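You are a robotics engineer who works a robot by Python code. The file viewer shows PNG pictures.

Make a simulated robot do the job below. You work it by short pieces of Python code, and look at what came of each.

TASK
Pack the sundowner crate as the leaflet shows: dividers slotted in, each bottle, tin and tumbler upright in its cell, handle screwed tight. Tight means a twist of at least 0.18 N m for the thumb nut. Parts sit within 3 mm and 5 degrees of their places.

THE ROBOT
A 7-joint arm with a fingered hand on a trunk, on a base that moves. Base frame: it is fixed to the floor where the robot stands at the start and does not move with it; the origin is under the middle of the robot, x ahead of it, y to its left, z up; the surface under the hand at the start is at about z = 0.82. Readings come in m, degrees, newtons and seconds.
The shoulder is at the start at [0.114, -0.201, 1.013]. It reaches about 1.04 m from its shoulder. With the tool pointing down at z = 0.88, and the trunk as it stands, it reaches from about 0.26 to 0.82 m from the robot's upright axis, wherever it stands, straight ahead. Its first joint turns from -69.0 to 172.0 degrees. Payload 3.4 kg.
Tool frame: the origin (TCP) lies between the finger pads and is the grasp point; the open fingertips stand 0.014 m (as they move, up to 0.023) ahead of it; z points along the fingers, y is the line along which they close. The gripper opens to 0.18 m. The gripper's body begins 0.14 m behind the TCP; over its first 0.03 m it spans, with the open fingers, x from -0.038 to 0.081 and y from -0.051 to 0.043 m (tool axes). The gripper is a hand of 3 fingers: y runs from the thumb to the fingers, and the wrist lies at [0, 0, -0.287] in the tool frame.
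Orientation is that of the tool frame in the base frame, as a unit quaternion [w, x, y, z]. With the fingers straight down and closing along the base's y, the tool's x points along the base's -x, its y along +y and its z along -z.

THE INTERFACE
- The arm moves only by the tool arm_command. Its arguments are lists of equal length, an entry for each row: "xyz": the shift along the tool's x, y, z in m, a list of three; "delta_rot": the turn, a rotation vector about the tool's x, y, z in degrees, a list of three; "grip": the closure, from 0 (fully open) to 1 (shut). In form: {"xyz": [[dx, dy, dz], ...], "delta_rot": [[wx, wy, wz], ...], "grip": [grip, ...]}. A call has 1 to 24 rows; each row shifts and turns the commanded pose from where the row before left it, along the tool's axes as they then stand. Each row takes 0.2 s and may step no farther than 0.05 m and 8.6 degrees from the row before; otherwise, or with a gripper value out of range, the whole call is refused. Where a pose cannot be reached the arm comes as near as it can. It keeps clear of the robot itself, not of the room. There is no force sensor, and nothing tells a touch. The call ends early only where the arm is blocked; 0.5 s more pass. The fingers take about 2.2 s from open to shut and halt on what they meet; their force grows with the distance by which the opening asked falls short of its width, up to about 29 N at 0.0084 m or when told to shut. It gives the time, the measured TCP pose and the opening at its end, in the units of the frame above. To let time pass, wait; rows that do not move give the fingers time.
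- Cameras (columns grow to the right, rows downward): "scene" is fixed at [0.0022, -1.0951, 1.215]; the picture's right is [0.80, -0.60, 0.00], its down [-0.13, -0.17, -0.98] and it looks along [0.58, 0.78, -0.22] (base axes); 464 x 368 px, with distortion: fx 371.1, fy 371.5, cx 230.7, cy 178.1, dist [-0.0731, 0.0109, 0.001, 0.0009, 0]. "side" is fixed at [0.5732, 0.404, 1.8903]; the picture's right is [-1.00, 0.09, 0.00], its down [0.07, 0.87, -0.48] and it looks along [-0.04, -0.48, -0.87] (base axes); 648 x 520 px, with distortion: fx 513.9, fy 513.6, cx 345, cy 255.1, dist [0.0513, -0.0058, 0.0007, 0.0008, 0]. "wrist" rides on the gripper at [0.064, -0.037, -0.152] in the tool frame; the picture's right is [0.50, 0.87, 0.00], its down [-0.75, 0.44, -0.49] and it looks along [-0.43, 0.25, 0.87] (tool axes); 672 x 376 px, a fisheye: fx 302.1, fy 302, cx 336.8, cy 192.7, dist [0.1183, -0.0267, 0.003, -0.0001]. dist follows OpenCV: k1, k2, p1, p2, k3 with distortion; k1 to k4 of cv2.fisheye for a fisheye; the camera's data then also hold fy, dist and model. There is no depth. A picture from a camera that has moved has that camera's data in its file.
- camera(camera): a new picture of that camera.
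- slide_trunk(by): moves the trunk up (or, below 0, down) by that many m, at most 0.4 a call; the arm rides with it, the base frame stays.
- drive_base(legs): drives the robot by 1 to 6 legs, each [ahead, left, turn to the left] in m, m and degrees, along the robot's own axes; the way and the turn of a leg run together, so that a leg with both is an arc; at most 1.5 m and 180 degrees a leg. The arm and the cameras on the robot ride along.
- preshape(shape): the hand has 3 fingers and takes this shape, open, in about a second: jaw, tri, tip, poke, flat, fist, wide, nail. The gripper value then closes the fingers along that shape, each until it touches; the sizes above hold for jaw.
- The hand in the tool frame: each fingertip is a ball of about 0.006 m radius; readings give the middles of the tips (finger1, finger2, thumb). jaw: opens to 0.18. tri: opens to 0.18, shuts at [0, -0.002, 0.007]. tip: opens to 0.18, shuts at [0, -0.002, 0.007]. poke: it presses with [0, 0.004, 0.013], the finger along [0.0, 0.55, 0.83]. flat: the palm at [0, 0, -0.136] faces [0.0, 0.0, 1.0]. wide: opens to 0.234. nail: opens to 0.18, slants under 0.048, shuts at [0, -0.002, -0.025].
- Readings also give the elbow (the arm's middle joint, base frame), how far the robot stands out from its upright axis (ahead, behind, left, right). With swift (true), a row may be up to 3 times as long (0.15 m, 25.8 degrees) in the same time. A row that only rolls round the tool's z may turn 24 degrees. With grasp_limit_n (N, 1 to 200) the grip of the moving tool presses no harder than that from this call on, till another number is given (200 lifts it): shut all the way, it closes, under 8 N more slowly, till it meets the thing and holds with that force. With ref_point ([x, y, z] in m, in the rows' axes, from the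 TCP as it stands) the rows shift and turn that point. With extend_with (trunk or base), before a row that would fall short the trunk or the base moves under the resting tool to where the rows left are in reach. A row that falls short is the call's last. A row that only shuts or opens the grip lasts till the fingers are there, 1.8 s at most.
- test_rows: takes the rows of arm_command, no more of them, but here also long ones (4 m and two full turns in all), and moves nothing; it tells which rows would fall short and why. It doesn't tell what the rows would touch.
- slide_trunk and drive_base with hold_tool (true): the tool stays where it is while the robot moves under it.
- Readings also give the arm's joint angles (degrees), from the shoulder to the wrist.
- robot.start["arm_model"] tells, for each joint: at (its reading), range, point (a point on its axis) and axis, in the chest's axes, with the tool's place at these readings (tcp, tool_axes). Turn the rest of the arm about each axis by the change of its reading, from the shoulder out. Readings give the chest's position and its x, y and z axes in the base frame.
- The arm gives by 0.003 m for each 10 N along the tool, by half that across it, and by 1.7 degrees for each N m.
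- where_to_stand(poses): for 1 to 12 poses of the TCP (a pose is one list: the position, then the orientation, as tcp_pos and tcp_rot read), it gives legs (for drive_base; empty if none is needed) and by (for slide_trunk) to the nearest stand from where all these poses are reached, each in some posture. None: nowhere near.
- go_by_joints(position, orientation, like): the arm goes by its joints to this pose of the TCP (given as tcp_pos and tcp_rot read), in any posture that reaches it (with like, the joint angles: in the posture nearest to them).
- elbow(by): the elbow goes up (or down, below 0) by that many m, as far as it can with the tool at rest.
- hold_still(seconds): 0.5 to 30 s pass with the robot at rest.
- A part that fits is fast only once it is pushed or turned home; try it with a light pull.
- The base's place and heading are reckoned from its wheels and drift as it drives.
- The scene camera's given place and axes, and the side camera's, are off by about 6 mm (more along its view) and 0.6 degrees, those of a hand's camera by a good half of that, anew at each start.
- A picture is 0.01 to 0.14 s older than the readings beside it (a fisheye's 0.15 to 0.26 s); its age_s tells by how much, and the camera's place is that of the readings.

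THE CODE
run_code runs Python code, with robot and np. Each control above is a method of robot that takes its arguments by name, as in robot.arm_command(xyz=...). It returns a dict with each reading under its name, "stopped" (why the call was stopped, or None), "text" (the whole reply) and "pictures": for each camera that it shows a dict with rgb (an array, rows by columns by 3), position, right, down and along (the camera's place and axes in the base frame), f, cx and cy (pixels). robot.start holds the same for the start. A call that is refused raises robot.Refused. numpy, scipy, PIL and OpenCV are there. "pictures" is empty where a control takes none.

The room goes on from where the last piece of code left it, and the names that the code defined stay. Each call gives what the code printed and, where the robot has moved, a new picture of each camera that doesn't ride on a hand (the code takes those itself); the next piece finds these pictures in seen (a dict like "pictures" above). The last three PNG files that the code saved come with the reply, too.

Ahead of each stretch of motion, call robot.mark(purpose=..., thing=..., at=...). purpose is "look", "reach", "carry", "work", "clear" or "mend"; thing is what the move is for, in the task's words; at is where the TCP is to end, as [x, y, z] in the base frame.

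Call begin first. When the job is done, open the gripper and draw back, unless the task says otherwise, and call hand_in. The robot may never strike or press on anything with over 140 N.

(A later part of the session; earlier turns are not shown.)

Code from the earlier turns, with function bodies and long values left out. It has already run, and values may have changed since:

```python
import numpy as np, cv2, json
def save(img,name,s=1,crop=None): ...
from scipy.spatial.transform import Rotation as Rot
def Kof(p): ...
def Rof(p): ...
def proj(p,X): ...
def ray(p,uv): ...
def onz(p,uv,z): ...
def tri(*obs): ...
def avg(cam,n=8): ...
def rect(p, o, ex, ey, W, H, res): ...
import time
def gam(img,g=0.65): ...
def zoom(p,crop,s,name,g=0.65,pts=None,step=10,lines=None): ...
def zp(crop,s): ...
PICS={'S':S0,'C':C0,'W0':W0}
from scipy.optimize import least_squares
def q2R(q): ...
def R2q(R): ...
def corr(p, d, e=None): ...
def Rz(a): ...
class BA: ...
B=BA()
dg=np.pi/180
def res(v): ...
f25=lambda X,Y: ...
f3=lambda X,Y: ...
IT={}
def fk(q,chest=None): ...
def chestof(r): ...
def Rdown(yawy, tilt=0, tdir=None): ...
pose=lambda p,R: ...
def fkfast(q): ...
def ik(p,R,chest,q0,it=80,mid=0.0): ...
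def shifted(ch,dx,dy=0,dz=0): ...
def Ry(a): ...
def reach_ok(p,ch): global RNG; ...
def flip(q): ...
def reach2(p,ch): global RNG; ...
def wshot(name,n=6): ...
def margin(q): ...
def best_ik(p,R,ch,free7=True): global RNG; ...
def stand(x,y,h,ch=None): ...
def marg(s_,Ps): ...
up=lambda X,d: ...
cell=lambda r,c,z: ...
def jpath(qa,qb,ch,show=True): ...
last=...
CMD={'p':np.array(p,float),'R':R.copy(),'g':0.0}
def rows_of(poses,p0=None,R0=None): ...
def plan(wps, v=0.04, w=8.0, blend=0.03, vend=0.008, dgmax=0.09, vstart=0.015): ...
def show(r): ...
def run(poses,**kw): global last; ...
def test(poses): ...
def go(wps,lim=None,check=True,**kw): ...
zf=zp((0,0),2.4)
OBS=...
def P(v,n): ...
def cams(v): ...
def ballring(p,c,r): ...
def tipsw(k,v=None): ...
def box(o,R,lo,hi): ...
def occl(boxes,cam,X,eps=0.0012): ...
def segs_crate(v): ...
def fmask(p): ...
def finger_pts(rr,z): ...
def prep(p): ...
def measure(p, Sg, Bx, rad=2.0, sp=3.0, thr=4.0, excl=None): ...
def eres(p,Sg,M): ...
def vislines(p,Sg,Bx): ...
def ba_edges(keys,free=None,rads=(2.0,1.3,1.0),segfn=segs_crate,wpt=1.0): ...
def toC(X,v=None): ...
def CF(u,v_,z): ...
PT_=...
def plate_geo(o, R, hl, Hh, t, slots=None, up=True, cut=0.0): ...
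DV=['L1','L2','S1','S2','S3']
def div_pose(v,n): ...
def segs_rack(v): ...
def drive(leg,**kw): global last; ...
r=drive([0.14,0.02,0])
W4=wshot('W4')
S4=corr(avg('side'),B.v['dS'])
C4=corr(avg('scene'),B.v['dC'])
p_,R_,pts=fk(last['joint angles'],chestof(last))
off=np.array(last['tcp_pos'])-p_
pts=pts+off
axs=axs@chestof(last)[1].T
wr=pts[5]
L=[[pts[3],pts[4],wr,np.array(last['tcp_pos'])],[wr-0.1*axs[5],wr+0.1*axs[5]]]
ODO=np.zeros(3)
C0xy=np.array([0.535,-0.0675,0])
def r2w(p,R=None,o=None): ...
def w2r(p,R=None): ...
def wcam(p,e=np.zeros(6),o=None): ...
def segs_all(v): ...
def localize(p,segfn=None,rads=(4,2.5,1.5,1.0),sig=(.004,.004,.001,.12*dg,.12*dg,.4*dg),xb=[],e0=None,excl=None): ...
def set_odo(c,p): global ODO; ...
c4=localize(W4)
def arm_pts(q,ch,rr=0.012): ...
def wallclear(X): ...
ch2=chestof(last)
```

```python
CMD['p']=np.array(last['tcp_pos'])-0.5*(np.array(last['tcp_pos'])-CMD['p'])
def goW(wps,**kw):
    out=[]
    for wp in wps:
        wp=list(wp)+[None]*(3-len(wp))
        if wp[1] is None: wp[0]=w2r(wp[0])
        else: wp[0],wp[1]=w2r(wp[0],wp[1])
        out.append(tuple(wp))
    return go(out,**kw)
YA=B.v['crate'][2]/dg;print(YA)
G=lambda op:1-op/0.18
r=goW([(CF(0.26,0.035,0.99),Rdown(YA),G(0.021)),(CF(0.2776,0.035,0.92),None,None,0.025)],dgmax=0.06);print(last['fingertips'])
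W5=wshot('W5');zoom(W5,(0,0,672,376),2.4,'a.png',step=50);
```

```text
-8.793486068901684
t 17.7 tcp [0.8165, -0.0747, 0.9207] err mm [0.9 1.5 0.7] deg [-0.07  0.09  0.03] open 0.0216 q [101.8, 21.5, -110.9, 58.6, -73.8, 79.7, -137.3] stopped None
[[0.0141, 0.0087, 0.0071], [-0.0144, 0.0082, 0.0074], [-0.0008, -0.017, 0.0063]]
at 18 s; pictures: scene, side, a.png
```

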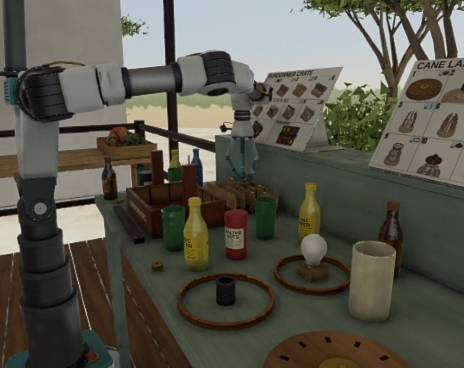

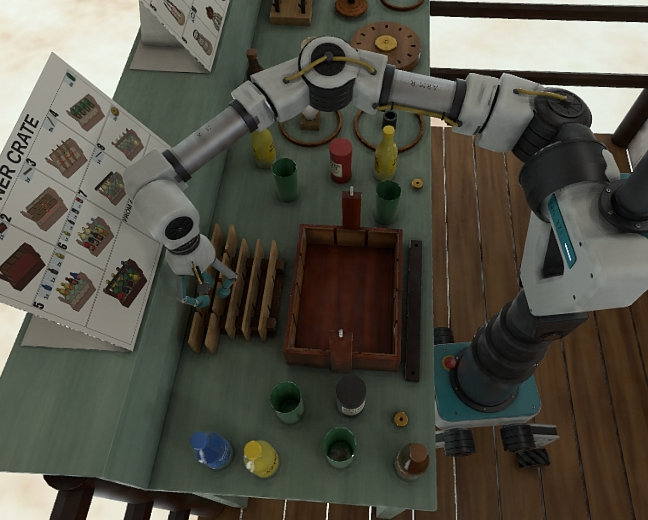

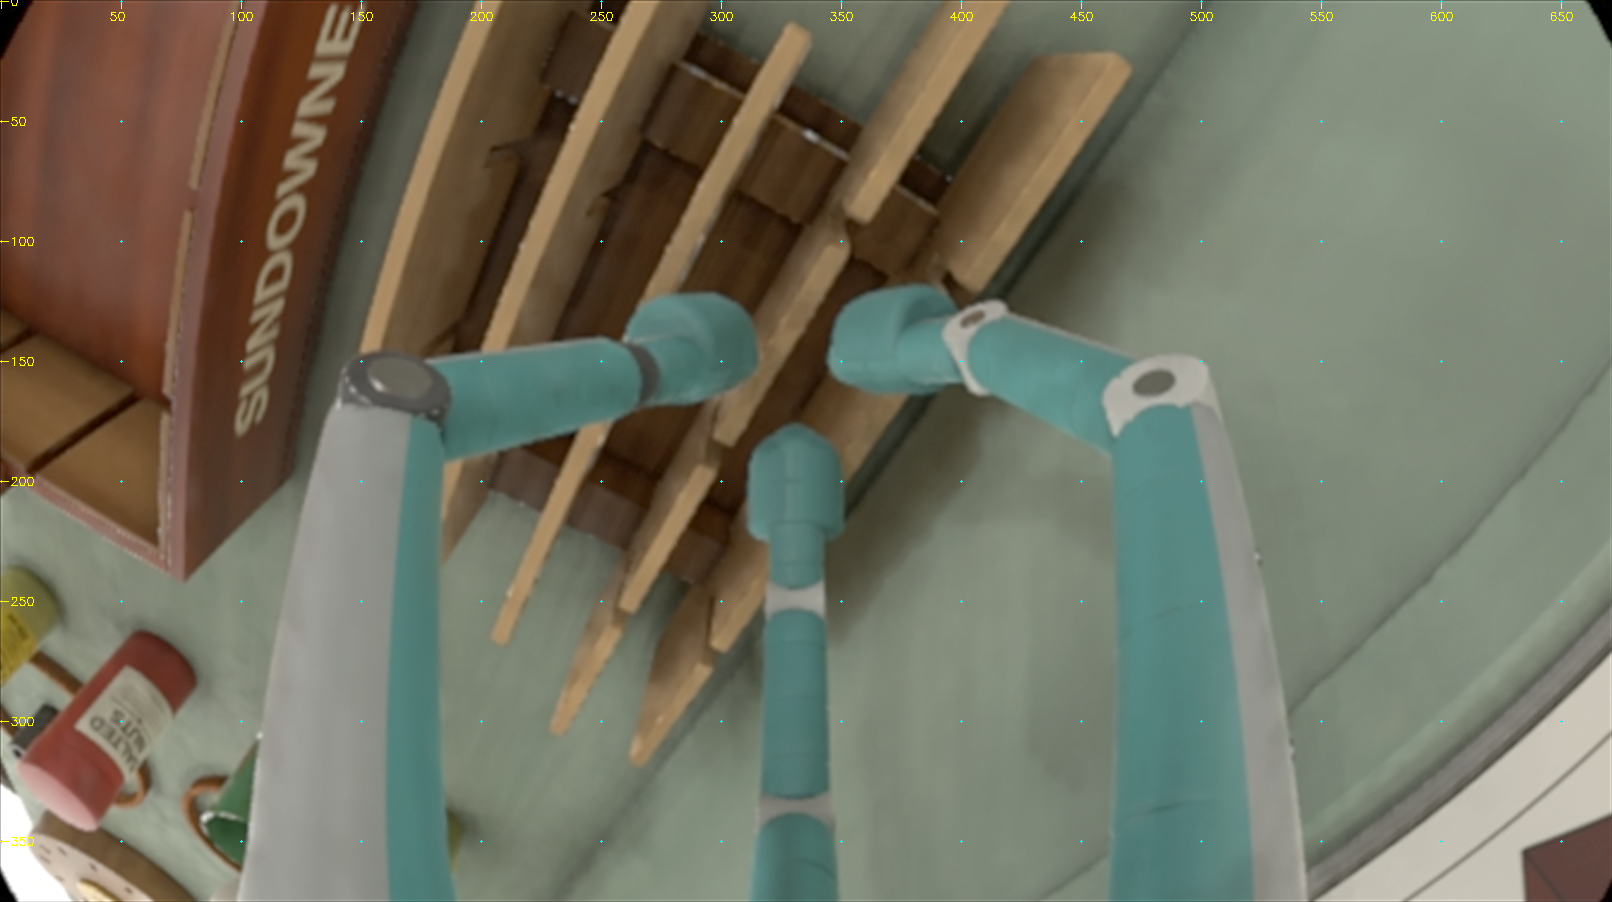

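```python
c5=localize(W5,rads=(3,2,1.5));print('tcp in crate frame',toC(c5['tcp']))
Sg,Bx=segs_all(B.v)
for rad in(2,1.5,1.2):
    M=measure(wcam(W5,c5['e']),segs_all(B.v)[0],Bx,rad);M4=measure(c4 if False else wcam(W4,c4['e']*[0,0,1,1,1,0]),segs_all(B.v)[0],Bx,rad)
    B.add('e5',c5['e'],[.002,.002,.001,.12*dg,.12*dg,.3*dg],np.zeros(6))
    B.solve(lambda v:np.r_[eres(wcam(W5,v['e5']),segs_all(v)[0],M)/0.5,eres(wcam(W4,c4['e']*[0,0,1,1,1,0]),segs_all(v)[0],M4)/0.5],['e5','pl']+['d'+n for n in DV])
    c5=wcam(W5,B.v['e5']);c5['e']=B.v['e5']
for k in['e5','pl']+['d'+n for n in DV]:print(k,B.v[k])
print('tcp in crate frame',toC(c5['tcp']))
Sg,Bx=segs_all(B.v)
tp=c5['tcp']+W5['tips']@c5['R'].T;print(toC(tp))
zoom(c5,(200,0,480,330),4.5,'a.png',step=0,lines=vislines(c5,Sg,Bx)+[ballring(c5,c,0.0063) for c in tp])
S5=corr(avg('side'),B.v['dS']);C5=corr(avg('scene'),B.v['dC'])
def fingerlines(c,tips):
    L=[]
    for t in tips:
        rr=np.hypot(t[0],t[1]);d=np.array([t[0],t[1],0])/rr;L.append(c['tcp']+np.array([d*a+[0,0,z] for a,z in finger_pts(rr,t[2])])@c['R'].T)
    return L
zoom(S5,(150,240,260,340),9,'b.png',step=0,lines=fingerlines(c5,W5['tips']));print(finger_pts(0.0168,0.007))
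```

```text
n 1057 rms 0.7 e mm [-1.2 -1.   3.7] deg [ 1.09 -0.7   0.27]
tcp in crate frame [0.2772 0.0354 0.9244]
e5 [0.0009 0.0009 0.0031 0.0271 0.0015 0.0014]
pl [0.1438 0.1056 0.0698 0.0071 0.0707]
dL1 [ 0.3086  0.0022 -0.0083  0.0249]
dL2 [ 0.2745  0.0003 -0.0049 -0.0093]
dS1 [ 0.2403  0.0042 -0.0021  0.0059]
dS2 [ 0.2059  0.0015  0.0018 -0.0004]
dS3 [0.1721 0.001  0.0097 0.0007]
tcp in crate frame [0.279  0.0376 0.9238]
[[0.2876 0.0519 0.917 ]
 [0.2872 0.0234 0.916 ]
 [0.262  0.0369 0.9176]]
[array([ 0.031, -0.14 ]), array([ 0.0647, -0.0642]), array([ 0.0327, -0.0219]), array([0.0168, 0.007 ])]
at 18 s; pictures: a.png, b.png
```

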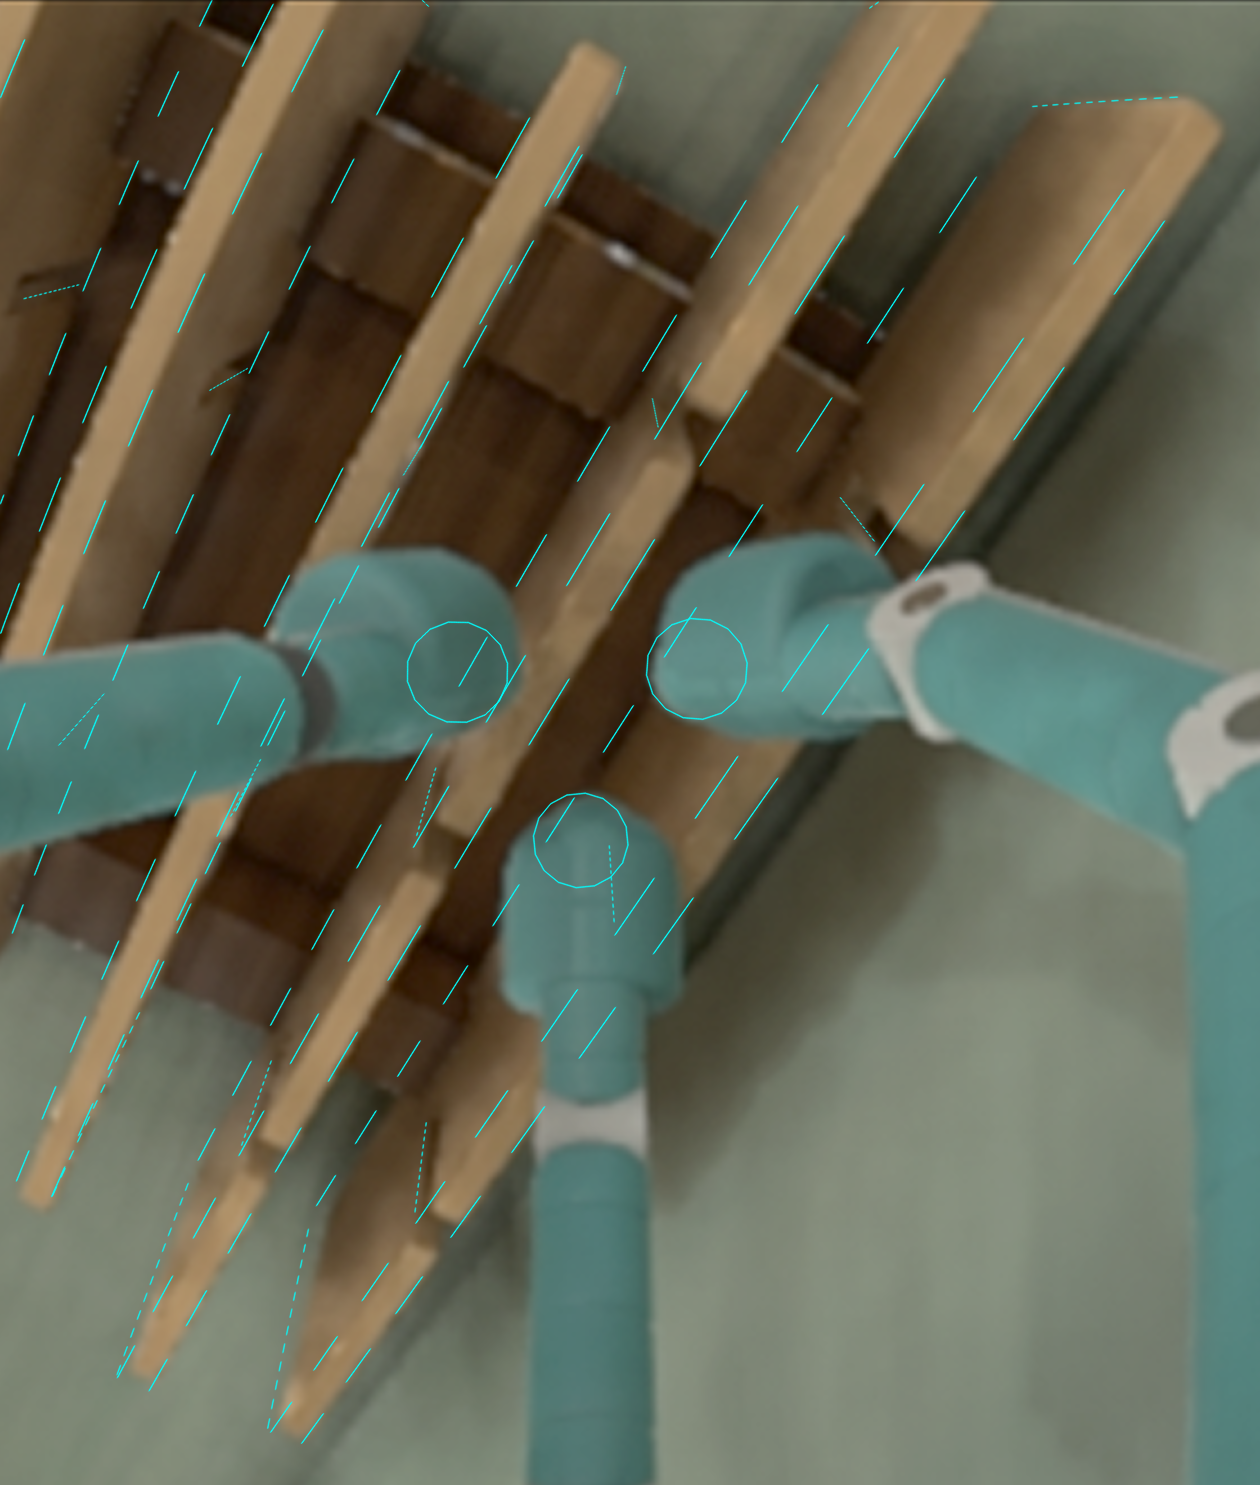

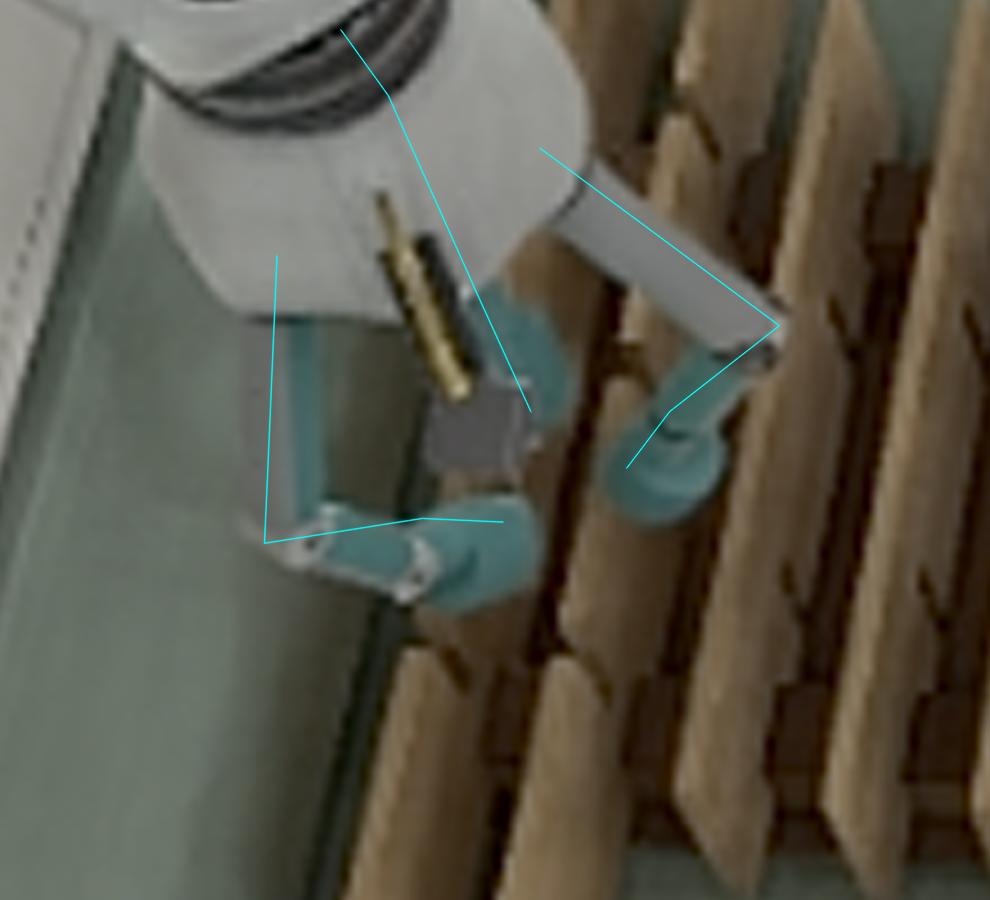

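```python
for n,u in zip(DV,[0.3074,0.2736,0.2396,0.2057,0.1717]):B.v['d'+n][:]=[u,-0.0005,0,0];B.pr['d'+n]=(B.v['d'+n].copy(),np.array([.002,.002,.3*dg,.6*dg]))
B.v['pl'][:]=[0.1439,0.1077,0.066,0.005,0.0728];B.v.pop('e5');B.pr.pop('e5')
B.add('odo1',ODO,[.003,.003,.3*dg],np.zeros(3));B.add('sw',0.007,0.002)
for k in('W4','W5'):B.add('e'+k,np.zeros(6),[.0006]*3+[.08*dg]*3);PICS[k]['odo']='odo1'
def cams(v):
    o={}
    for k,p in PICS.items():
        if k in('S','C'):o[k]=corr(p,v['d'+k])
        elif 'e'+k in v:
            e=v['e'+k];od=v[p['odo']] if 'odo' in p else np.zeros(3);q=corr(p,v['dW'],e);q['position']=r2w(q['position'],o=od)
            for a in('right','down','along'):q[a]=Rz(od[2])@q[a]
            q['tcp'],q['R']=r2w(p['tcp']+e[:3],Rot.from_rotvec(e[3:]).as_matrix()@p['R'],o=od);o[k]=q
    return o
P_old=P
def P(v,n):
    if isinstance(n,tuple):
        d,side,y,z=n;o,R=div_pose(v,d);pl=v['pl'];hl=pl[0] if d[0]=='L' else pl[1]
        yy=hl*y if abs(np.sum(y))==1 and not isinstance(y,tuple) else y[0]*v['lin'][3]+y[1]*v['sw'][0]/2
        return o+R@np.array([side*pl[3]/2,yy,-z*pl[2]])
    return P_old(v,n)
z5=zp((200,0),4.5)
for d,y,f_,b_ in[('S1',1,(585,38),(624,66)),('S1',-1,(20,1195),(50,1213)),('L1',1,(1188,98),(1224,130)),('L1',-1,(280,1428),(303,1443)),('L2',-1,(126,1368),(150,1381)),
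 ('L2',(1,1),(688,402),(724,420)),('L2',(1,-1),(655,450),(690,470)),('L2',(0,1),(440,820),(470,838)),('L2',(0,-1),(412,868),(441,884)),('L2',(-1,1),(262,1135),(285,1147)),('L2',(-1,-1),(243,1170),(265,1184)),('L1',(-1,1),(433,1212),(455,1224)),('L1',(-1,-1),(412,1240),(436,1254))]:
    OBS+=[('W5',(d,-1,y,0),z5(*f_)),('W5',(d,1,y,0),z5(*b_))]
OBS+=[('W5',('L1',-1,1,1),z5(1043,110)),('W5','cRB',zf(184,582)),('W5','bRB',zf(288,480)),('W5','red',zf(61,789)),('W5','iRB',zf(158,544))]
for n,ob in PT_.items():
    OBS+=[(k,(n[:2],0,1 if n[2]=='L' else -1,0),uv) for k,uv in ob if k!='C']
BALL=[('W5',2,z5(521,668)),('W5',0,z5(655,668)),('W5',1,z5(583,793)),('W0',2,(186.2,80.5)),('W0',0,(473.3,80)),('W0',1,(331.5,273))]
B.add('rb',0.0063,0.0004)
res_pts=res
def res(v):
    cs=cams(v);out=[]
    for k,i,uv in BALL:
        c=cs[k];X=c['tcp']+c['R']@PICS[k]['tips'][i];d=ray(c,uv)[0];out.append((np.linalg.norm(np.cross(X-c['position'],d))-v['rb'][0])/0.0005)
    return np.r_[res_pts(v),out]
B.solve(res,['dW','eW5','odo1','pl','sw','zt']+['d'+n for n in DV])
t0=time.time();ba_edges(['W0','W1','W2','W3','W4','S'],rads=(1.3,1.0));print(time.time()-t0)
for k in B.v:
    if k not in IT:print(k,B.v[k],B.sd[k])
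E=res_pts(B.v)[:-1].reshape(-1,2)*.5;print('rms',E.std(),res(B.v)[-6:]*.5);print([(o[0],o[1],np.round(e,1).tolist()) for o,e in zip(OBS,E) if np.abs(e).max()>0.9])
cs=cams(B.v);c5=cs['W5'];Sg,Bx=segs_all(B.v);tp=c5['tcp']+W5['tips']@c5['R'].T;print(toC(c5['tcp']),toC(tp))
zoom(c5,(200,0,480,330),4.5,'a.png',step=0,lines=vislines(c5,Sg,Bx)+[ballring(c5,c,0.0063) for c in tp]);
```

```text
1.3 {'W0': (462, 0.48), 'W1': (328, 0.51), 'W2': (387, 0.36), 'W3': (596, 0.35), 'W4': (611, 0.4), 'S': (441, 0.37)}
1.0 {'W0': (433, 0.32), 'W1': (312, 0.47), 'W2': (382, 0.3), 'W3': (583, 0.3), 'W4': (596, 0.34), 'S': (433, 0.33)}
32.295482873916626
dS [-0.0055  0.0004  0.0024  0.0003  0.0001 -0.0001] [0.0018 0.0017 0.002  0.0013 0.0015 0.0021]
dC [ 0.0037  0.0064 -0.0098 -0.0081  0.0002  0.0126] [0.0031 0.0037 0.0033 0.0036 0.0028 0.0031]
dW [ 0.0029  0.0039  0.0034 -0.0035  0.0063  0.0034] [0.0004 0.0005 0.0009 0.0008 0.0013 0.0021]
crate [ 0.5352 -0.0676 -0.153 ] [0.0005 0.0005 0.0023]
zt [0.8224] [0.0013]
dim [0.1172 0.1528 0.0763] [0.0002 0.0003 0.0007]
stud [0.1539 0.2229] [0.0004 0.0009]
bar [ 0.3861 -0.042  -0.1769  0.012 ] [0.0007 0.0006 0.0033 0.0011]
nR [ 0.3278 -0.3747  0.8337] [0.001  0.0011 0.0015]
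nL [0.4499 0.1991 0.8337] [0.0011 0.0011 0.0015]
post [0.0195 0.1453 0.1626 0.1967] [0.0001 0.0003 0.0003 0.0008]
inn [0.1051 0.1409 0.0087] [0.0002 0.0003 0.0007]
eW0 [-0.0008  0.0003 -0.0008  0.0002 -0.0004  0.0014] [0.0005 0.0005 0.0004 0.0009 0.0009 0.0009]
eW1 [ 0.0003 -0.     -0.0008  0.002   0.0008 -0.0008] [0.0005 0.0005 0.0006 0.0011 0.001  0.001 ]
eW2 [ 0.0005 -0.001   0.0005  0.0004  0.0003 -0.0015] [0.0005 0.0006 0.0004 0.001  0.0009 0.0009]
eW3 [-0.0001  0.0006 -0.0002 -0.      0.0009  0.0008] [0.0005 0.0006 0.0003 0.0009 0.0009 0.0009]
lin [0.0039 0.0761 0.0359 0.0719 0.006 ] [0.0001 0.0007 0.0002 0.0002 0.001 ]
dL1 [ 0.3082 -0.0006  0.0023 -0.0071] [0.0006 0.0003 0.0017 0.0081]
dL2 [ 0.2742 -0.0001 -0.0004 -0.0019] [0.0006 0.0003 0.0017 0.0104]
dS1 [ 0.2407  0.0002  0.0002 -0.0006] [0.0005 0.0003 0.0019 0.0105]
dS2 [0.2066 0.0001 0.0012 0.    ] [0.0007 0.0005 0.0037 0.0105]
dS3 [ 0.1723 -0.0003  0.0005  0.    ] [0.0006 0.0005 0.0037 0.0105]
pl [0.1432 0.1074 0.0658 0.0054 0.0727] [0.0004 0.0003 0.002  0.0002 0.0007]
odo1 [-0.0004  0.0007  0.0014] [0.0008 0.0009 0.0014]
sw [0.0087] [0.0002]
eW4 [-0.0002  0.0003 -0.      0.0004 -0.0012  0.0003] [0.0005 0.0005 0.0004 0.0009 0.001  0.0011]
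eW5 [ 0.0002 -0.0003  0.0026 -0.0012  0.0022 -0.    ] [0.0005 0.0005 0.0007 0.0014 0.0017 0.0012]
rb [0.0064] [0.0003]
rms 0.528113621815226 [ 1.1567 -0.7481  0.2299 -0.7102  0.5588 -0.1551]
[('W0', 'cRF', [0.0, -1.0]), ('W0', 'cLB', [0.0, 1.0]), ('W0', 'cLF', [1.0, -0.3]), ('W0', 'bRF', [0.1, -1.7]), ('C', 'cRB', [1.0, -0.2]), ('S', 'red', [-0.3, 1.0]), ('C', 'red', [0.6, 1.3]), ('W3', 'qL', [-1.2, -0.3]), ('W3', 'pLFo', [-0.9, -0.0]), ('W3', 'fRB', [-0.0, 2.0]), ('W3', 'fRF', [-1.1, 0.1]), ('W1', 'cRB', [-1.4, 0.9]), ('W1', 'iRF', [-0.4, -1.4]), ('W1', 'fLB', [-0.8, 2.4]), ('W2', 'cRF', [-1.0, -0.0]), ('W2', 'iRB', [0.3, 1.1]), ('W2', 'fRB', [-0.8, 1.6]), ('W0', 'iLB', [0.4, 1.2]), ('W0', 'fLB', [-1.4, 2.6]), ('S', 'iRB', [-1.0, -0.1]), ('W5', ('S1', -1, -1, 0), [0.2, 1.0]), ('W5', ('L1', -1, 1, 0), [0.4, 0.9]), ('W5', ('L1', 1, -1, 0), [-0.0, -1.0]), ('W5', ('L2', -1, (1, 1), 0), [0.3, -1.0]), ('W5', ('L2', 1, (1, -1), 0), [0.1, 1.0]), ('W5', ('L2', -1, (-1, 1), 0), [-1.1, 0.4]), ('W5', 'iRB', [0.3, 1.0]), ('W2', ('L2', 0, -1, 0), [-1.2, 0.4]), ('S', ('L1', 0, 1, 0), [0.9, 1.1])]
[0.2788 0.0366 0.9233] [[0.2874 0.0507 0.9161]
 [0.287  0.0222 0.9159]
 [0.2617 0.0357 0.917 ]]
at 18 s; pictures: a.png
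```

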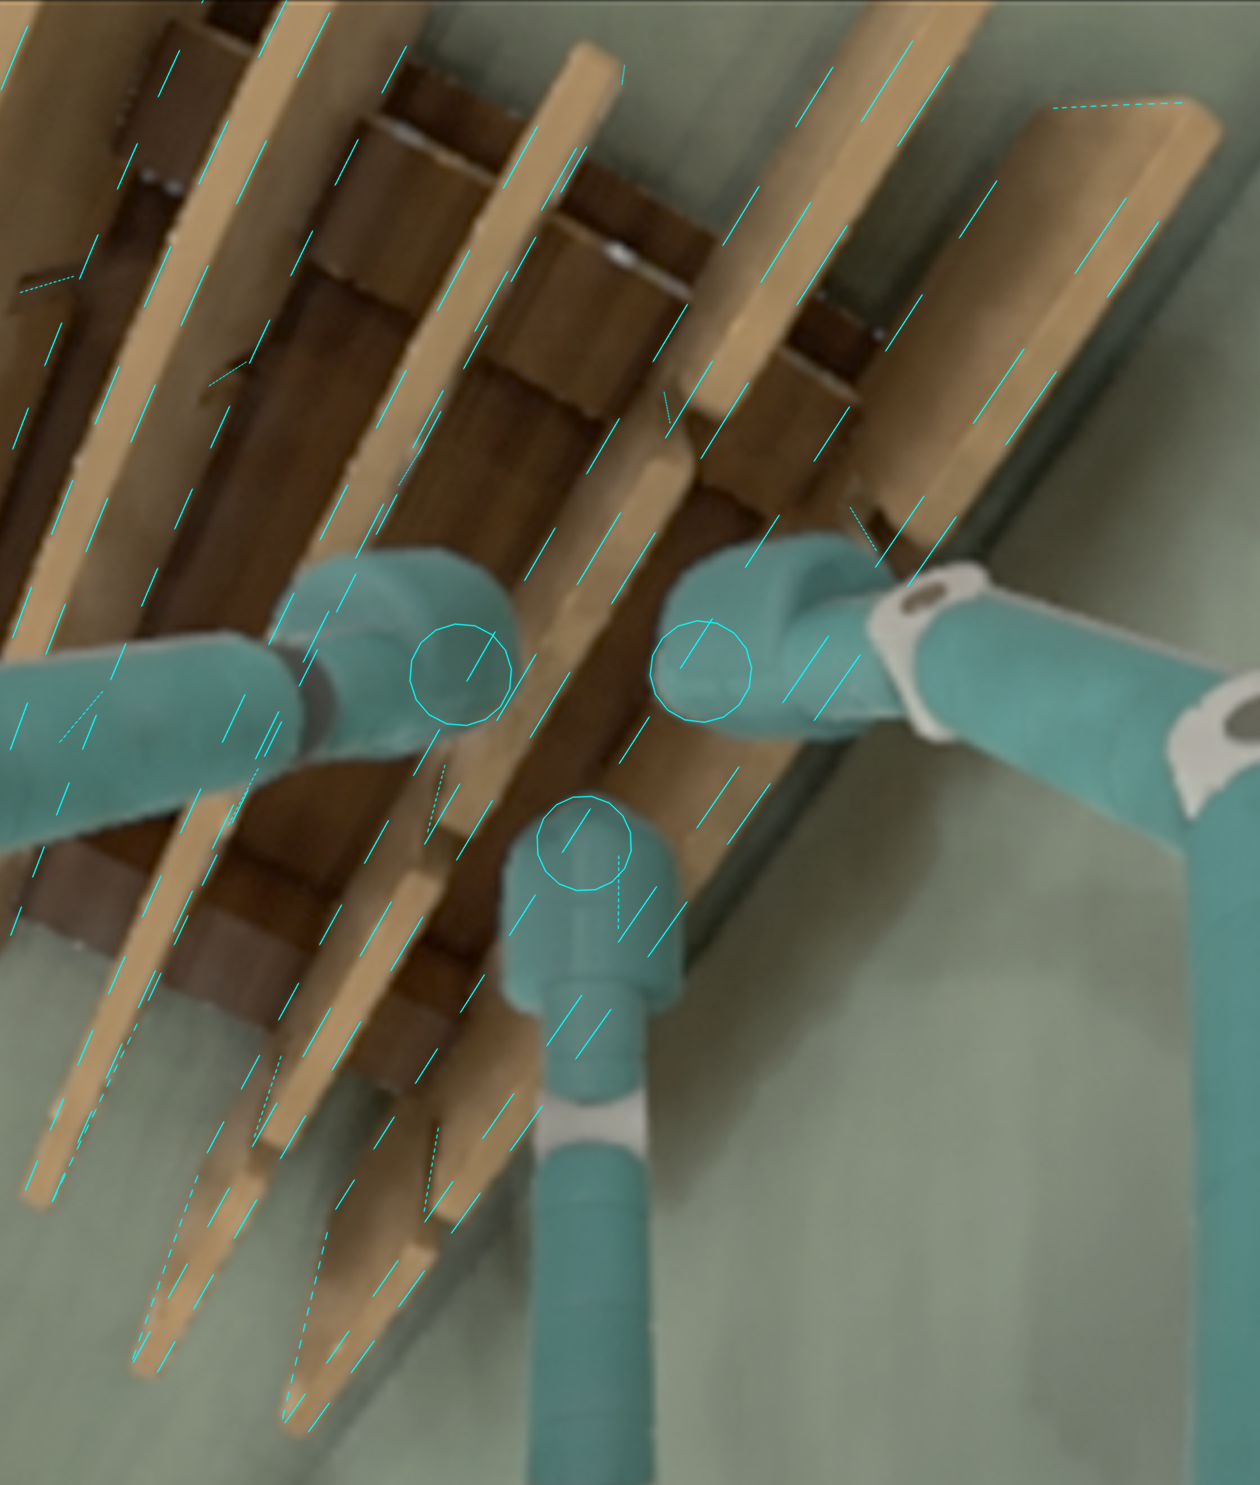

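```python
import copy
Bsave=copy.deepcopy((B.v,B.pr))
B.add('kW',[0,0,0,0],[0.01,0.02,0.02,0.01])
cams_old=cams
def intr(q,k):
    q['f']=302.1*(1+k[0]);q['fy']=302.0*(1+k[0]);q['cx']=336.8+100*k[1];q['cy']=192.7+100*k[2];q['dist']=np.array([0.1183+k[3],-0.0267,0.003,-0.0001]);return q
def cams(v):
    o=cams_old(v)
    for k in o:
        if k[0]=='W':intr(o[k],v['kW'])
    return o
ba_edges(['W0','W1','W2','W3','W4','S'],rads=(1.3,1.0))
for k in B.v:
    if k not in IT:print(k,B.v[k],B.sd[k])
E=res_pts(B.v)[:-1].reshape(-1,2)*.5;print('rms',E.std(),res(B.v)[-6:]*.5)
cs=cams(B.v);c5=cs['W5'];tp=c5['tcp']+W5['tips']@c5['R'].T;print(toC(c5['tcp']),toC(tp))
```

```text
1.3 {'W0': (457, 0.34), 'W1': (324, 0.49), 'W2': (393, 0.33), 'W3': (604, 0.32), 'W4': (622, 0.31), 'S': (441, 0.39)}
1.0 {'W0': (441, 0.3), 'W1': (298, 0.34), 'W2': (386, 0.29), 'W3': (589, 0.28), 'W4': (616, 0.29), 'S': (430, 0.3)}
dS [-0.0056  0.0004  0.0016  0.0006  0.0002  0.0005] [0.0018 0.0017 0.0022 0.0014 0.0015 0.0021]
dC [ 0.0029  0.0054 -0.0103 -0.0084  0.0008  0.0115] [0.0031 0.0036 0.0035 0.0035 0.0028 0.0031]
dW [ 0.0026  0.0038  0.004  -0.0013 -0.0012  0.0036] [0.0004 0.0005 0.001  0.0023 0.0024 0.0021]
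crate [ 0.5351 -0.0677 -0.1537] [0.0005 0.0005 0.0024]
zt [0.8229] [0.0014]
dim [0.1173 0.1529 0.0762] [0.0003 0.0003 0.0007]
stud [0.1539 0.2228] [0.0004 0.0009]
bar [ 0.386  -0.0419 -0.1779  0.0119] [0.0007 0.0006 0.0033 0.0011]
nR [ 0.3274 -0.3751  0.8342] [0.0011 0.0012 0.0016]
nL [0.45   0.1991 0.8343] [0.0012 0.0012 0.0016]
post [0.0195 0.1454 0.1628 0.1965] [0.0001 0.0003 0.0004 0.0008]
inn [0.1051 0.1412 0.0087] [0.0002 0.0003 0.0007]
eW0 [-0.0008  0.0002 -0.0007  0.0003 -0.0003  0.0012] [0.0005 0.0005 0.0004 0.0009 0.001  0.0009]
eW1 [ 0.0004  0.     -0.0015  0.001   0.0009 -0.0009] [0.0005 0.0005 0.0007 0.001  0.0011 0.0009]
eW2 [ 0.0005 -0.001   0.0007 -0.0006  0.0012 -0.001 ] [0.0005 0.0006 0.0004 0.001  0.001  0.0009]
eW3 [-0.0002  0.0007  0.0002 -0.0001  0.0007  0.0005] [0.0005 0.0006 0.0004 0.0009 0.0009 0.0009]
lin [0.0038 0.077  0.0359 0.0717 0.006 ] [0.0001 0.0007 0.0002 0.0002 0.001 ]
dL1 [ 0.3086 -0.0005  0.0028 -0.0079] [0.0007 0.0003 0.0017 0.0082]
dL2 [ 0.2745  0.0001  0.0002 -0.0019] [0.0006 0.0003 0.0017 0.0104]
dS1 [ 0.241   0.0002  0.0004 -0.0005] [0.0005 0.0003 0.0019 0.0105]
dS2 [0.2067 0.0001 0.0018 0.    ] [0.0007 0.0005 0.0038 0.0105]
dS3 [ 0.1724 -0.0003  0.0011 -0.    ] [0.0006 0.0005 0.0037 0.0105]
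pl [0.1431 0.1074 0.0653 0.0054 0.0726] [0.0004 0.0003 0.0019 0.0002 0.0007]
odo1 [-0.0002  0.0004  0.0012] [0.0008 0.0009 0.0014]
sw [0.0087] [0.0002]
eW4 [-0.0003  0.0004 -0.0003  0.001  -0.0015  0.0002] [0.0005 0.0005 0.0004 0.001  0.001  0.0011]
eW5 [ 0.0003 -0.0003  0.0026 -0.0007  0.0012  0.0001] [0.0005 0.0005 0.0007 0.0013 0.0015 0.0012]
rb [0.0064] [0.0003]
kW [-0.0019 -0.0248 -0.0088 -0.0028] [0.0017 0.0066 0.0083 0.0014]
rms 0.5323285027384457 [ 1.0501 -0.6567  0.229  -0.8273  0.6604 -0.1505]
[0.2791 0.0366 0.9233] [[0.2878 0.0507 0.9162]
 [0.2873 0.0222 0.916 ]
 [0.2621 0.0358 0.9171]]
at 18 s; pictures: none, as the robot has not moved
```

```python
B.v,B.pr=copy.deepcopy(Bsave);cams=cams_old
ODO=B.v['odo1'].copy();YA=B.v['crate'][2]/dg;RC=Rz(B.v['crate'][2]);zt=B.v['zt'][0]
def rel(du,dv,dz): return CMD['p']+Rz(-ODO[2])@RC@np.array([du,dv,dz])
def grip(g,lim=None,n=1):
    return run([(CMD['p'],CMD['R'],g)]*n,**({} if lim is None else {'grasp_limit_n':lim}))
go([(rel(-0.001,0,-0.008),),(rel(-0.001,0,-0.030),)],v=0.012,vstart=0.008,vend=0.005,check=False);print(last['fingertips'])
grip(1.0,lim=20);print(last['fingertips'])
W6=wshot('W6');zoom(W6,(120,0,540,340),3.2,'a.png',step=50);
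```

```text
t 18.7 tcp [0.815, -0.0737, 0.891] err mm [0.4 2.3 1. ] deg [0.   0.   0.03] open 0.0216 q [101.5, 21.3, -113.7, 59.2, -72.7, 76.6, -137.1] stopped None
[[0.0141, 0.0087, 0.0071], [-0.0144, 0.0082, 0.0074], [-0.0008, -0.017, 0.0063]]
t 19.9 tcp [0.815, -0.0739, 0.8905] err mm [0.4 2.1 0.5] deg [0.   0.   0.03] open 0.0061 q [101.4, 21.3, -113.7, 59.2, -72.7, 76.5, -137.1] stopped None
[[0.0038, 0.0038, 0.0076], [-0.0054, 0.0048, 0.006], [-0.0001, -0.0091, 0.0069]]
at 20 s; pictures: scene, side, a.png
```

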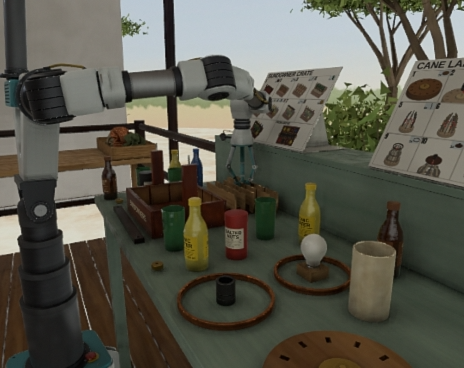

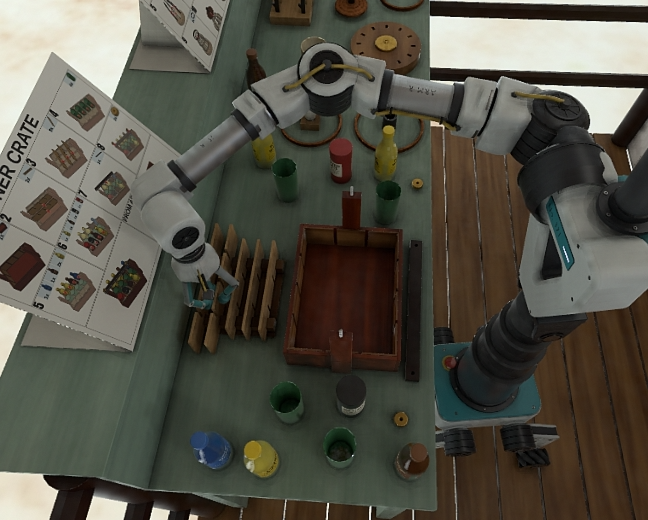

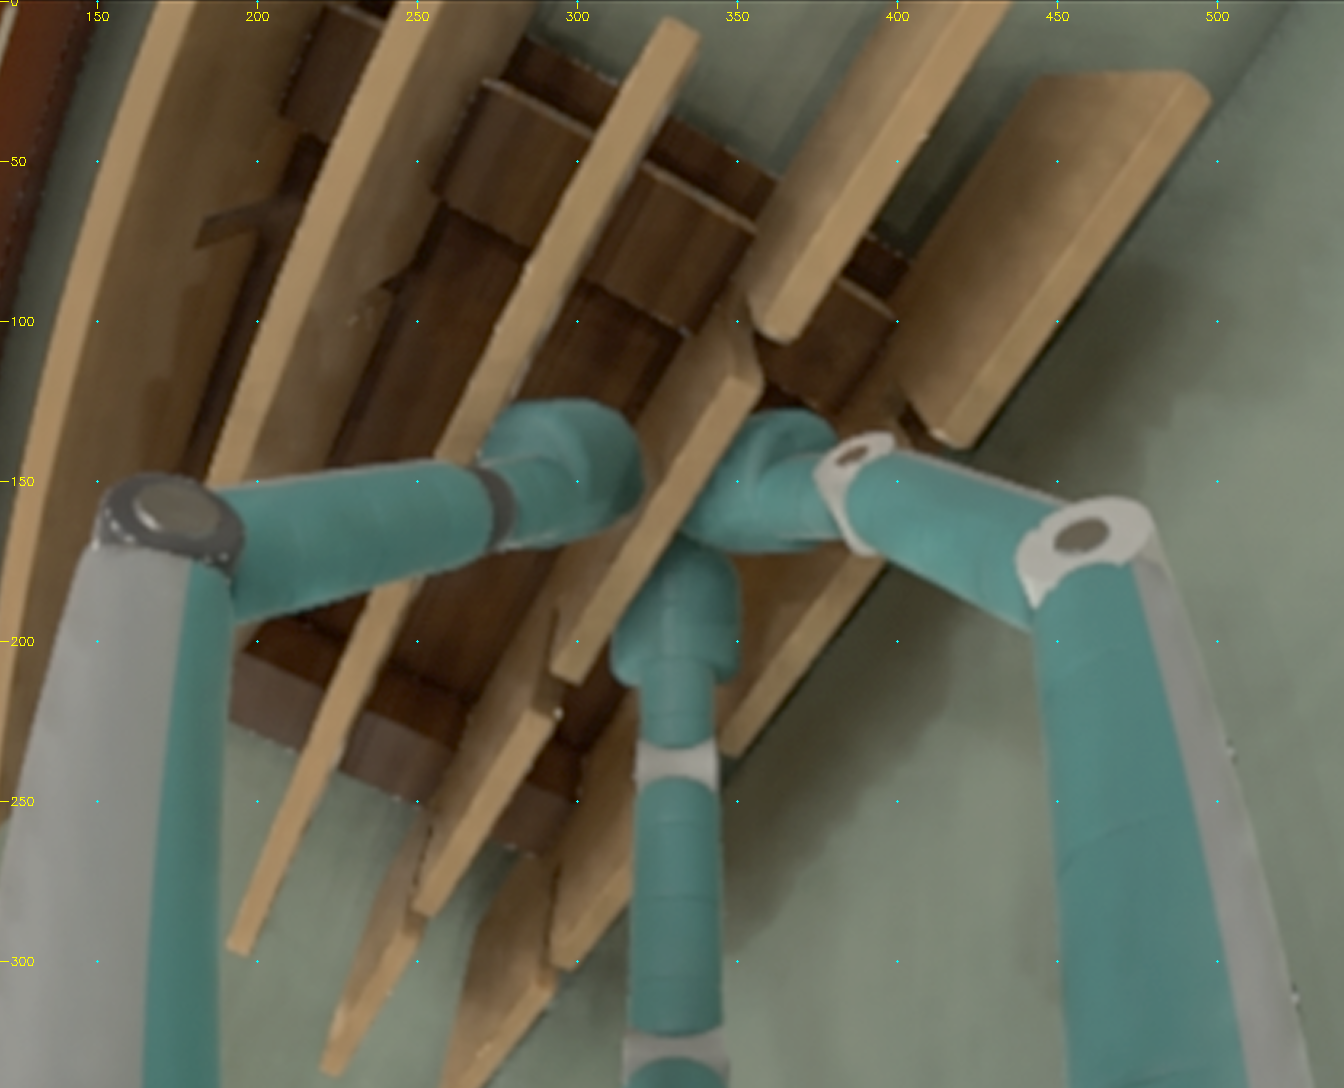

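```python
def sync(f=1.0):
    CMD['p']=CMD['p']+f*(np.array(last['tcp_pos'])-CMD['p'])
def nowC(): return toC(r2w(CMD['p']))
sync();h=nowC();print(h)
robot.mark(purpose='carry',thing='long divider',at=[float(a) for a in CF(0.0385,0.037,0.896)])
goW([(CF(h[0],h[1],0.925),None,None,0.015),(CF(h[0],h[1],0.995),None,None,0.03),(CF(0.0385,h[1],0.995),),(CF(0.0385,h[1],0.972),None,None,0.012)],vstart=0.008,vend=0.006,blend=0.02);print(last['fingertips'])
W7=wshot('W7');zoom(W7,(120,0,540,340),3.2,'a.png',step=50);
```

```text
[0.277  0.0374 0.8905]
t 23.4 tcp [0.5794, -0.0385, 0.9731] err mm [ 0.  -1.3  1.1] deg [0.   0.   0.03] open 0.0066 q [116.1, 34.2, -111.2, 109.5, -74.7, 76.9, -101.3] stopped None
[[0.0039, 0.0037, 0.0057], [-0.0041, 0.0042, 0.006], [-0.0001, -0.0095, 0.0054]]
at 23 s; pictures: scene, side, a.png
```

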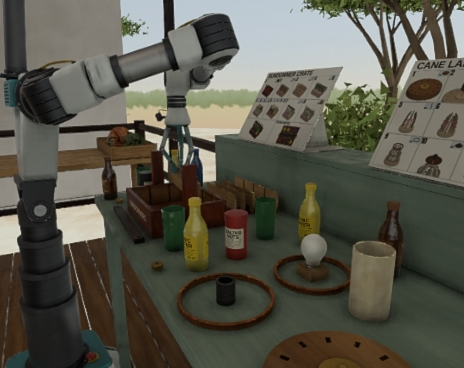

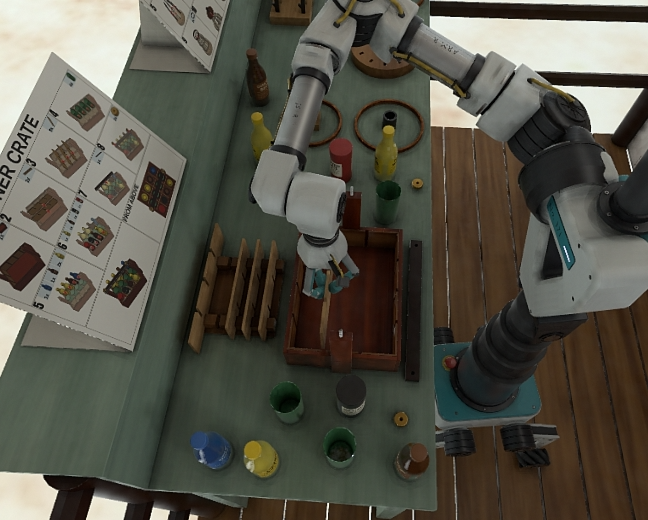

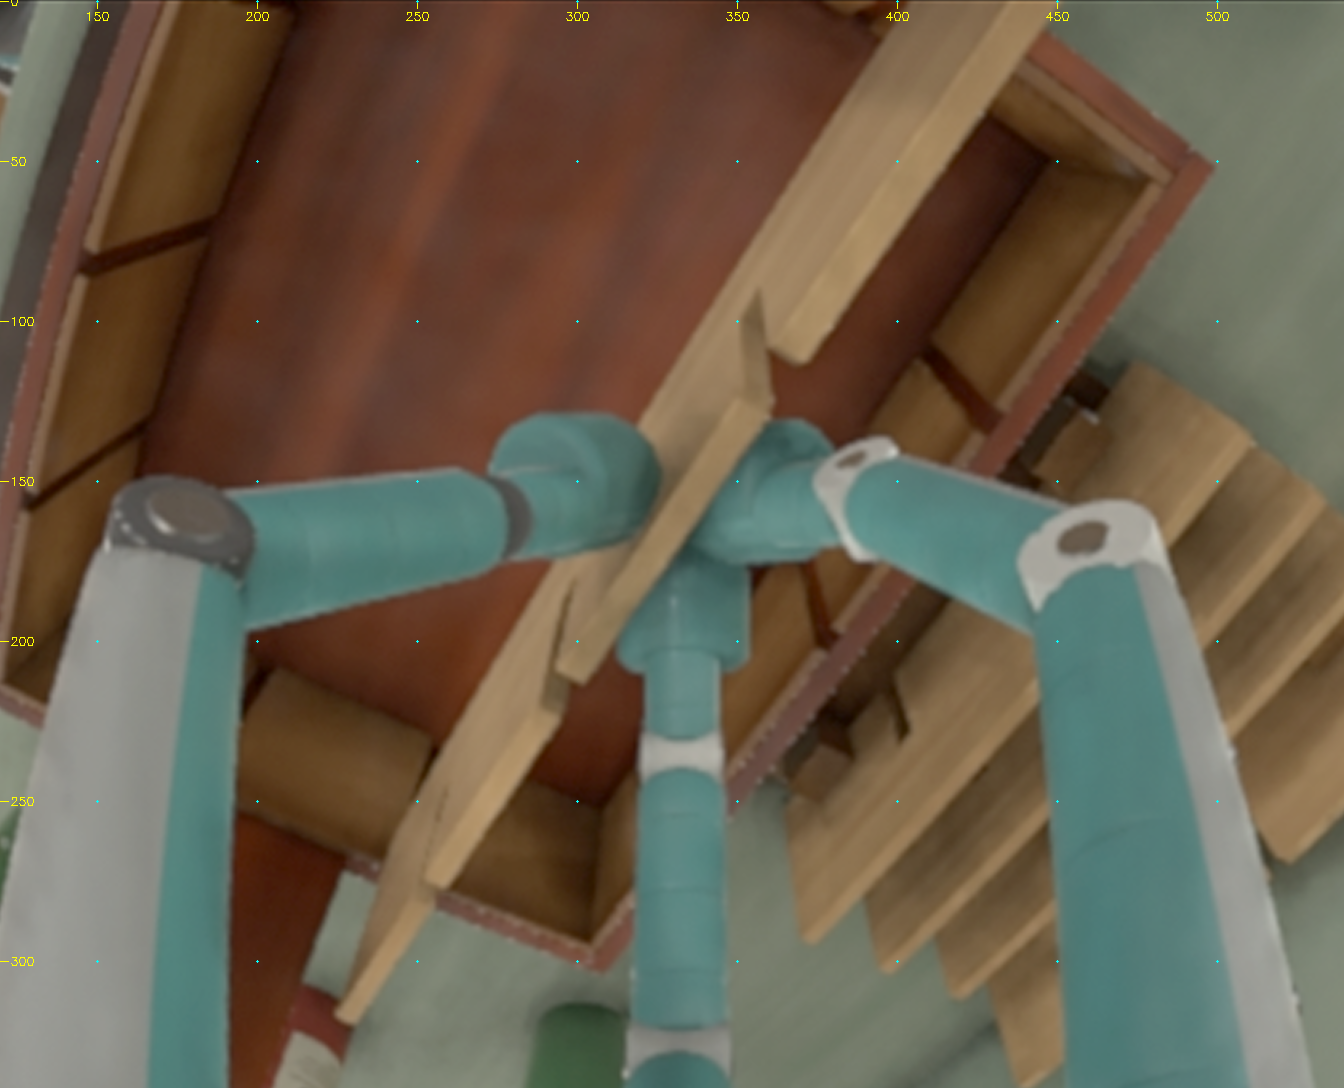

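```python
RACK=['L1','S1','S2','S3'];PLACED={}
def plate_full(o,R,long_,v=None):
    v=v or B.v;pl=v['pl'];hl=pl[0] if long_ else pl[1];Hh=pl[2];t=pl[3];sw=v['sw'][0]/2;T=lambda *x:o+R@np.array(x)
    sl=[-v['lin'][3],0,v['lin'][3]] if long_ else [-v['lin'][2],v['lin'][2]]
    ys=[-hl]+[y+s*sw for y in sl for s in(-1,1)]+[hl];zs_,zf_=(0,-Hh) if long_ else (-Hh,0);Sg=[];Bx=[box(o,R,[-t/2,-hl,zf_],[t/2,hl,-Hh/2])];m=0.002
    for s in(1,-1):Sg+=[(T(s*t/2,-hl+m,zf_),T(s*t/2,hl-m,zf_),'e',None)]
    for i in range(0,len(ys),2):
        a,b=ys[i],ys[i+1];Bx+=[box(o,R,[-t/2,a,zs_],[t/2,b,-Hh/2])]
        for s in(1,-1):
            Sg+=[(T(s*t/2,a+m,zs_),T(s*t/2,b-m,zs_),'e',None)]
            for y in(a,b):
                zz=zf_ if abs(y)==hl else -Hh/2;Sg+=[(T(s*t/2,y,zs_+np.sign(zz-zs_)*m),T(s*t/2,y,zz-np.sign(zz-zs_)*m),'e',None)]
        for y in(a,b):
            if long_ or abs(y)==hl:Sg+=[(T(-t/2,y,0),T(t/2,y,0),'e',None)]
    return Sg,Bx
def silh(Sg,Bx,cam):
    # keep only edges that are outlines of the body as seen from cam
    out=[]
    for a,b,k,n in Sg:
        mid=(a+b)/2;d=mid-cam;nn=np.cross(d,b-a);nn/=np.linalg.norm(nn)+1e-12
        far=[cam+(mid+s*nn*0.0008-cam)*1.6 for s in(1,-1)];h=occl(Bx,cam,np.array(far),0)
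        if h[0]!=h[1]:out.append((a,b,k,n))
    return out
def segs_all(v):
    Sg,Bx=segs_crate(v)
    for n in RACK:
        s,b=plate_full(*div_pose(v,n),n[0]=='L',v);Bx=Bx+b
    for n,(o,R) in PLACED.items(): Bx=Bx+plate_full(o,R,n[0]=='L',v)[1]
    return Sg,Bx
def ppose(x,base=0):
    return CF(*x[:3]),RC@Rz(base*dg)@Rot.from_rotvec(x[3:]).as_matrix()
def fit_plate(x0,long_,views,pts=[],base=0,rads=(3,2,1.3),sig=(.003,.003,.003,4*dg,3*dg,2*dg),prior=None):
    x=np.array(x0,float);xp=x.copy() if prior is None else np.array(prior,float);Bc=segs_all(B.v)[1]
    def fp(x):
        o,R=ppose(x,base);return np.concatenate([(proj(c,o+R@np.array(X))[0]-uv)/0.6 for c,X,uv in pts]+[(x-xp)/np.array(sig)])
    if pts:x=least_squares(fp,x,x_scale=0.01,loss='soft_l1').x
    for rad in rads:
        o,R=ppose(x,base);Sg,Bx=plate_full(o,R,long_);D=[]
        for c,w_ in views:
            ss=silh(Sg,Bx,c['position']);idx=[i for i,s in enumerate(Sg) if any(s[0] is t[0] for t in ss)]
            M=measure(c,ss,Bx+Bc,rad if c['model']=='fisheye' else min(rad,1.5),sp=2.0);D.append((c,idx,M,w_))
        def f(x):
            Sg,_=plate_full(*ppose(x,base),long_);return np.concatenate([fp(x)]+[eres(c,[Sg[i] for i in idx],M)*w_/0.8 for c,idx,M,w_ in D])
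        r=least_squares(f,x,x_scale=0.01,loss='soft_l1');x=r.x
    if rads:
        Sg,_=plate_full(*ppose(x,base),long_);print([(len(M),eres(c,[Sg[i] for i in idx],M).std().round(2)) for c,idx,M,w_ in D],'sd',np.sqrt(np.diag(np.linalg.inv(r.jac.T@r.jac))).round(4))
    o,R=ppose(x,base);hl=B.v['pl'][0 if long_ else 1];Hh=B.v['pl'][2]
    print('top mid',x[:3],'pitch,lean,yaw',(x[3:]/dg).round(2),'bottom ends',toC(o+R@[0,hl,-Hh]),toC(o+R@[0,-hl,-Hh]));return x
def fixed():
    s=prep(corr(avg('side'),B.v['dS']));c=prep(corr(avg('scene'),B.v['dC']));return s,c
z6=zp((120,0),3.2);t2=B.v['pl'][3]/2;sw=B.v['sw'][0]/2;pv=B.v['lin'][3];hlL=B.v['pl'][0]
x0=np.array([0.036,0,0.977,3*dg,0,0]);xb=plate_full(*ppose(x0),True)[1]
c7=localize(W7,rads=(3,2,1.3),xb=[(c,R,h+0.004) for c,R,h in xb],sig=(.002,.002,.002,.15*dg,.15*dg,.2*dg));print(toC(c7['tcp']))
pts=[(c7,[s*t2,y,0],z6(*uv)) for y,f_,b_ in[(-hlL,(335,1015),(352,1024)),(-pv+sw,(426,880),(443,889)),(sw,(555,670),(583,684)),(-sw,(538,702),(560,713)),(pv+sw,(775,352),(806,365)),(pv-sw,(742,397),(773,412))] for s,uv in((-1,f_),(1,b_))]
S7,C7=fixed()
x7=fit_plate(x0,True,[(c7,1)],pts)
Sg,Bx=plate_full(*ppose(x7),True);Sc,Bc=segs_all(B.v)
zoom(c7,(180,0,510,340),4,'a.png',step=0,lines=vislines(c7,Sg+Sc,Bx+Bc));zoom(S7,(290,255,370,375),8,'b.png',step=0,lines=vislines(S7,Sg+Sc,Bx+Bc));zoom(C7,(120,130,240,230),8,'c.png',step=0,lines=vislines(C7,Sg,Bx+Bc));
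```

```text
n 519 rms 0.38 e mm [ 0.5 -0.   0.1] deg [ 0.05 -0.   -0.02]
[0.0392 0.0362 0.9732]
[(283, np.float64(0.22))] sd [0.0001 0.0002 0.0005 0.0033 0.0016 0.0008]
top mid [ 0.0365 -0.0021  0.9744] pitch,lean,yaw [ 6.27  2.34 -0.47] bottom ends [0.0354 0.1474 0.9247] [ 0.0324 -0.1372  0.8935]
at 23 s; pictures: a.png, b.png, c.png
```

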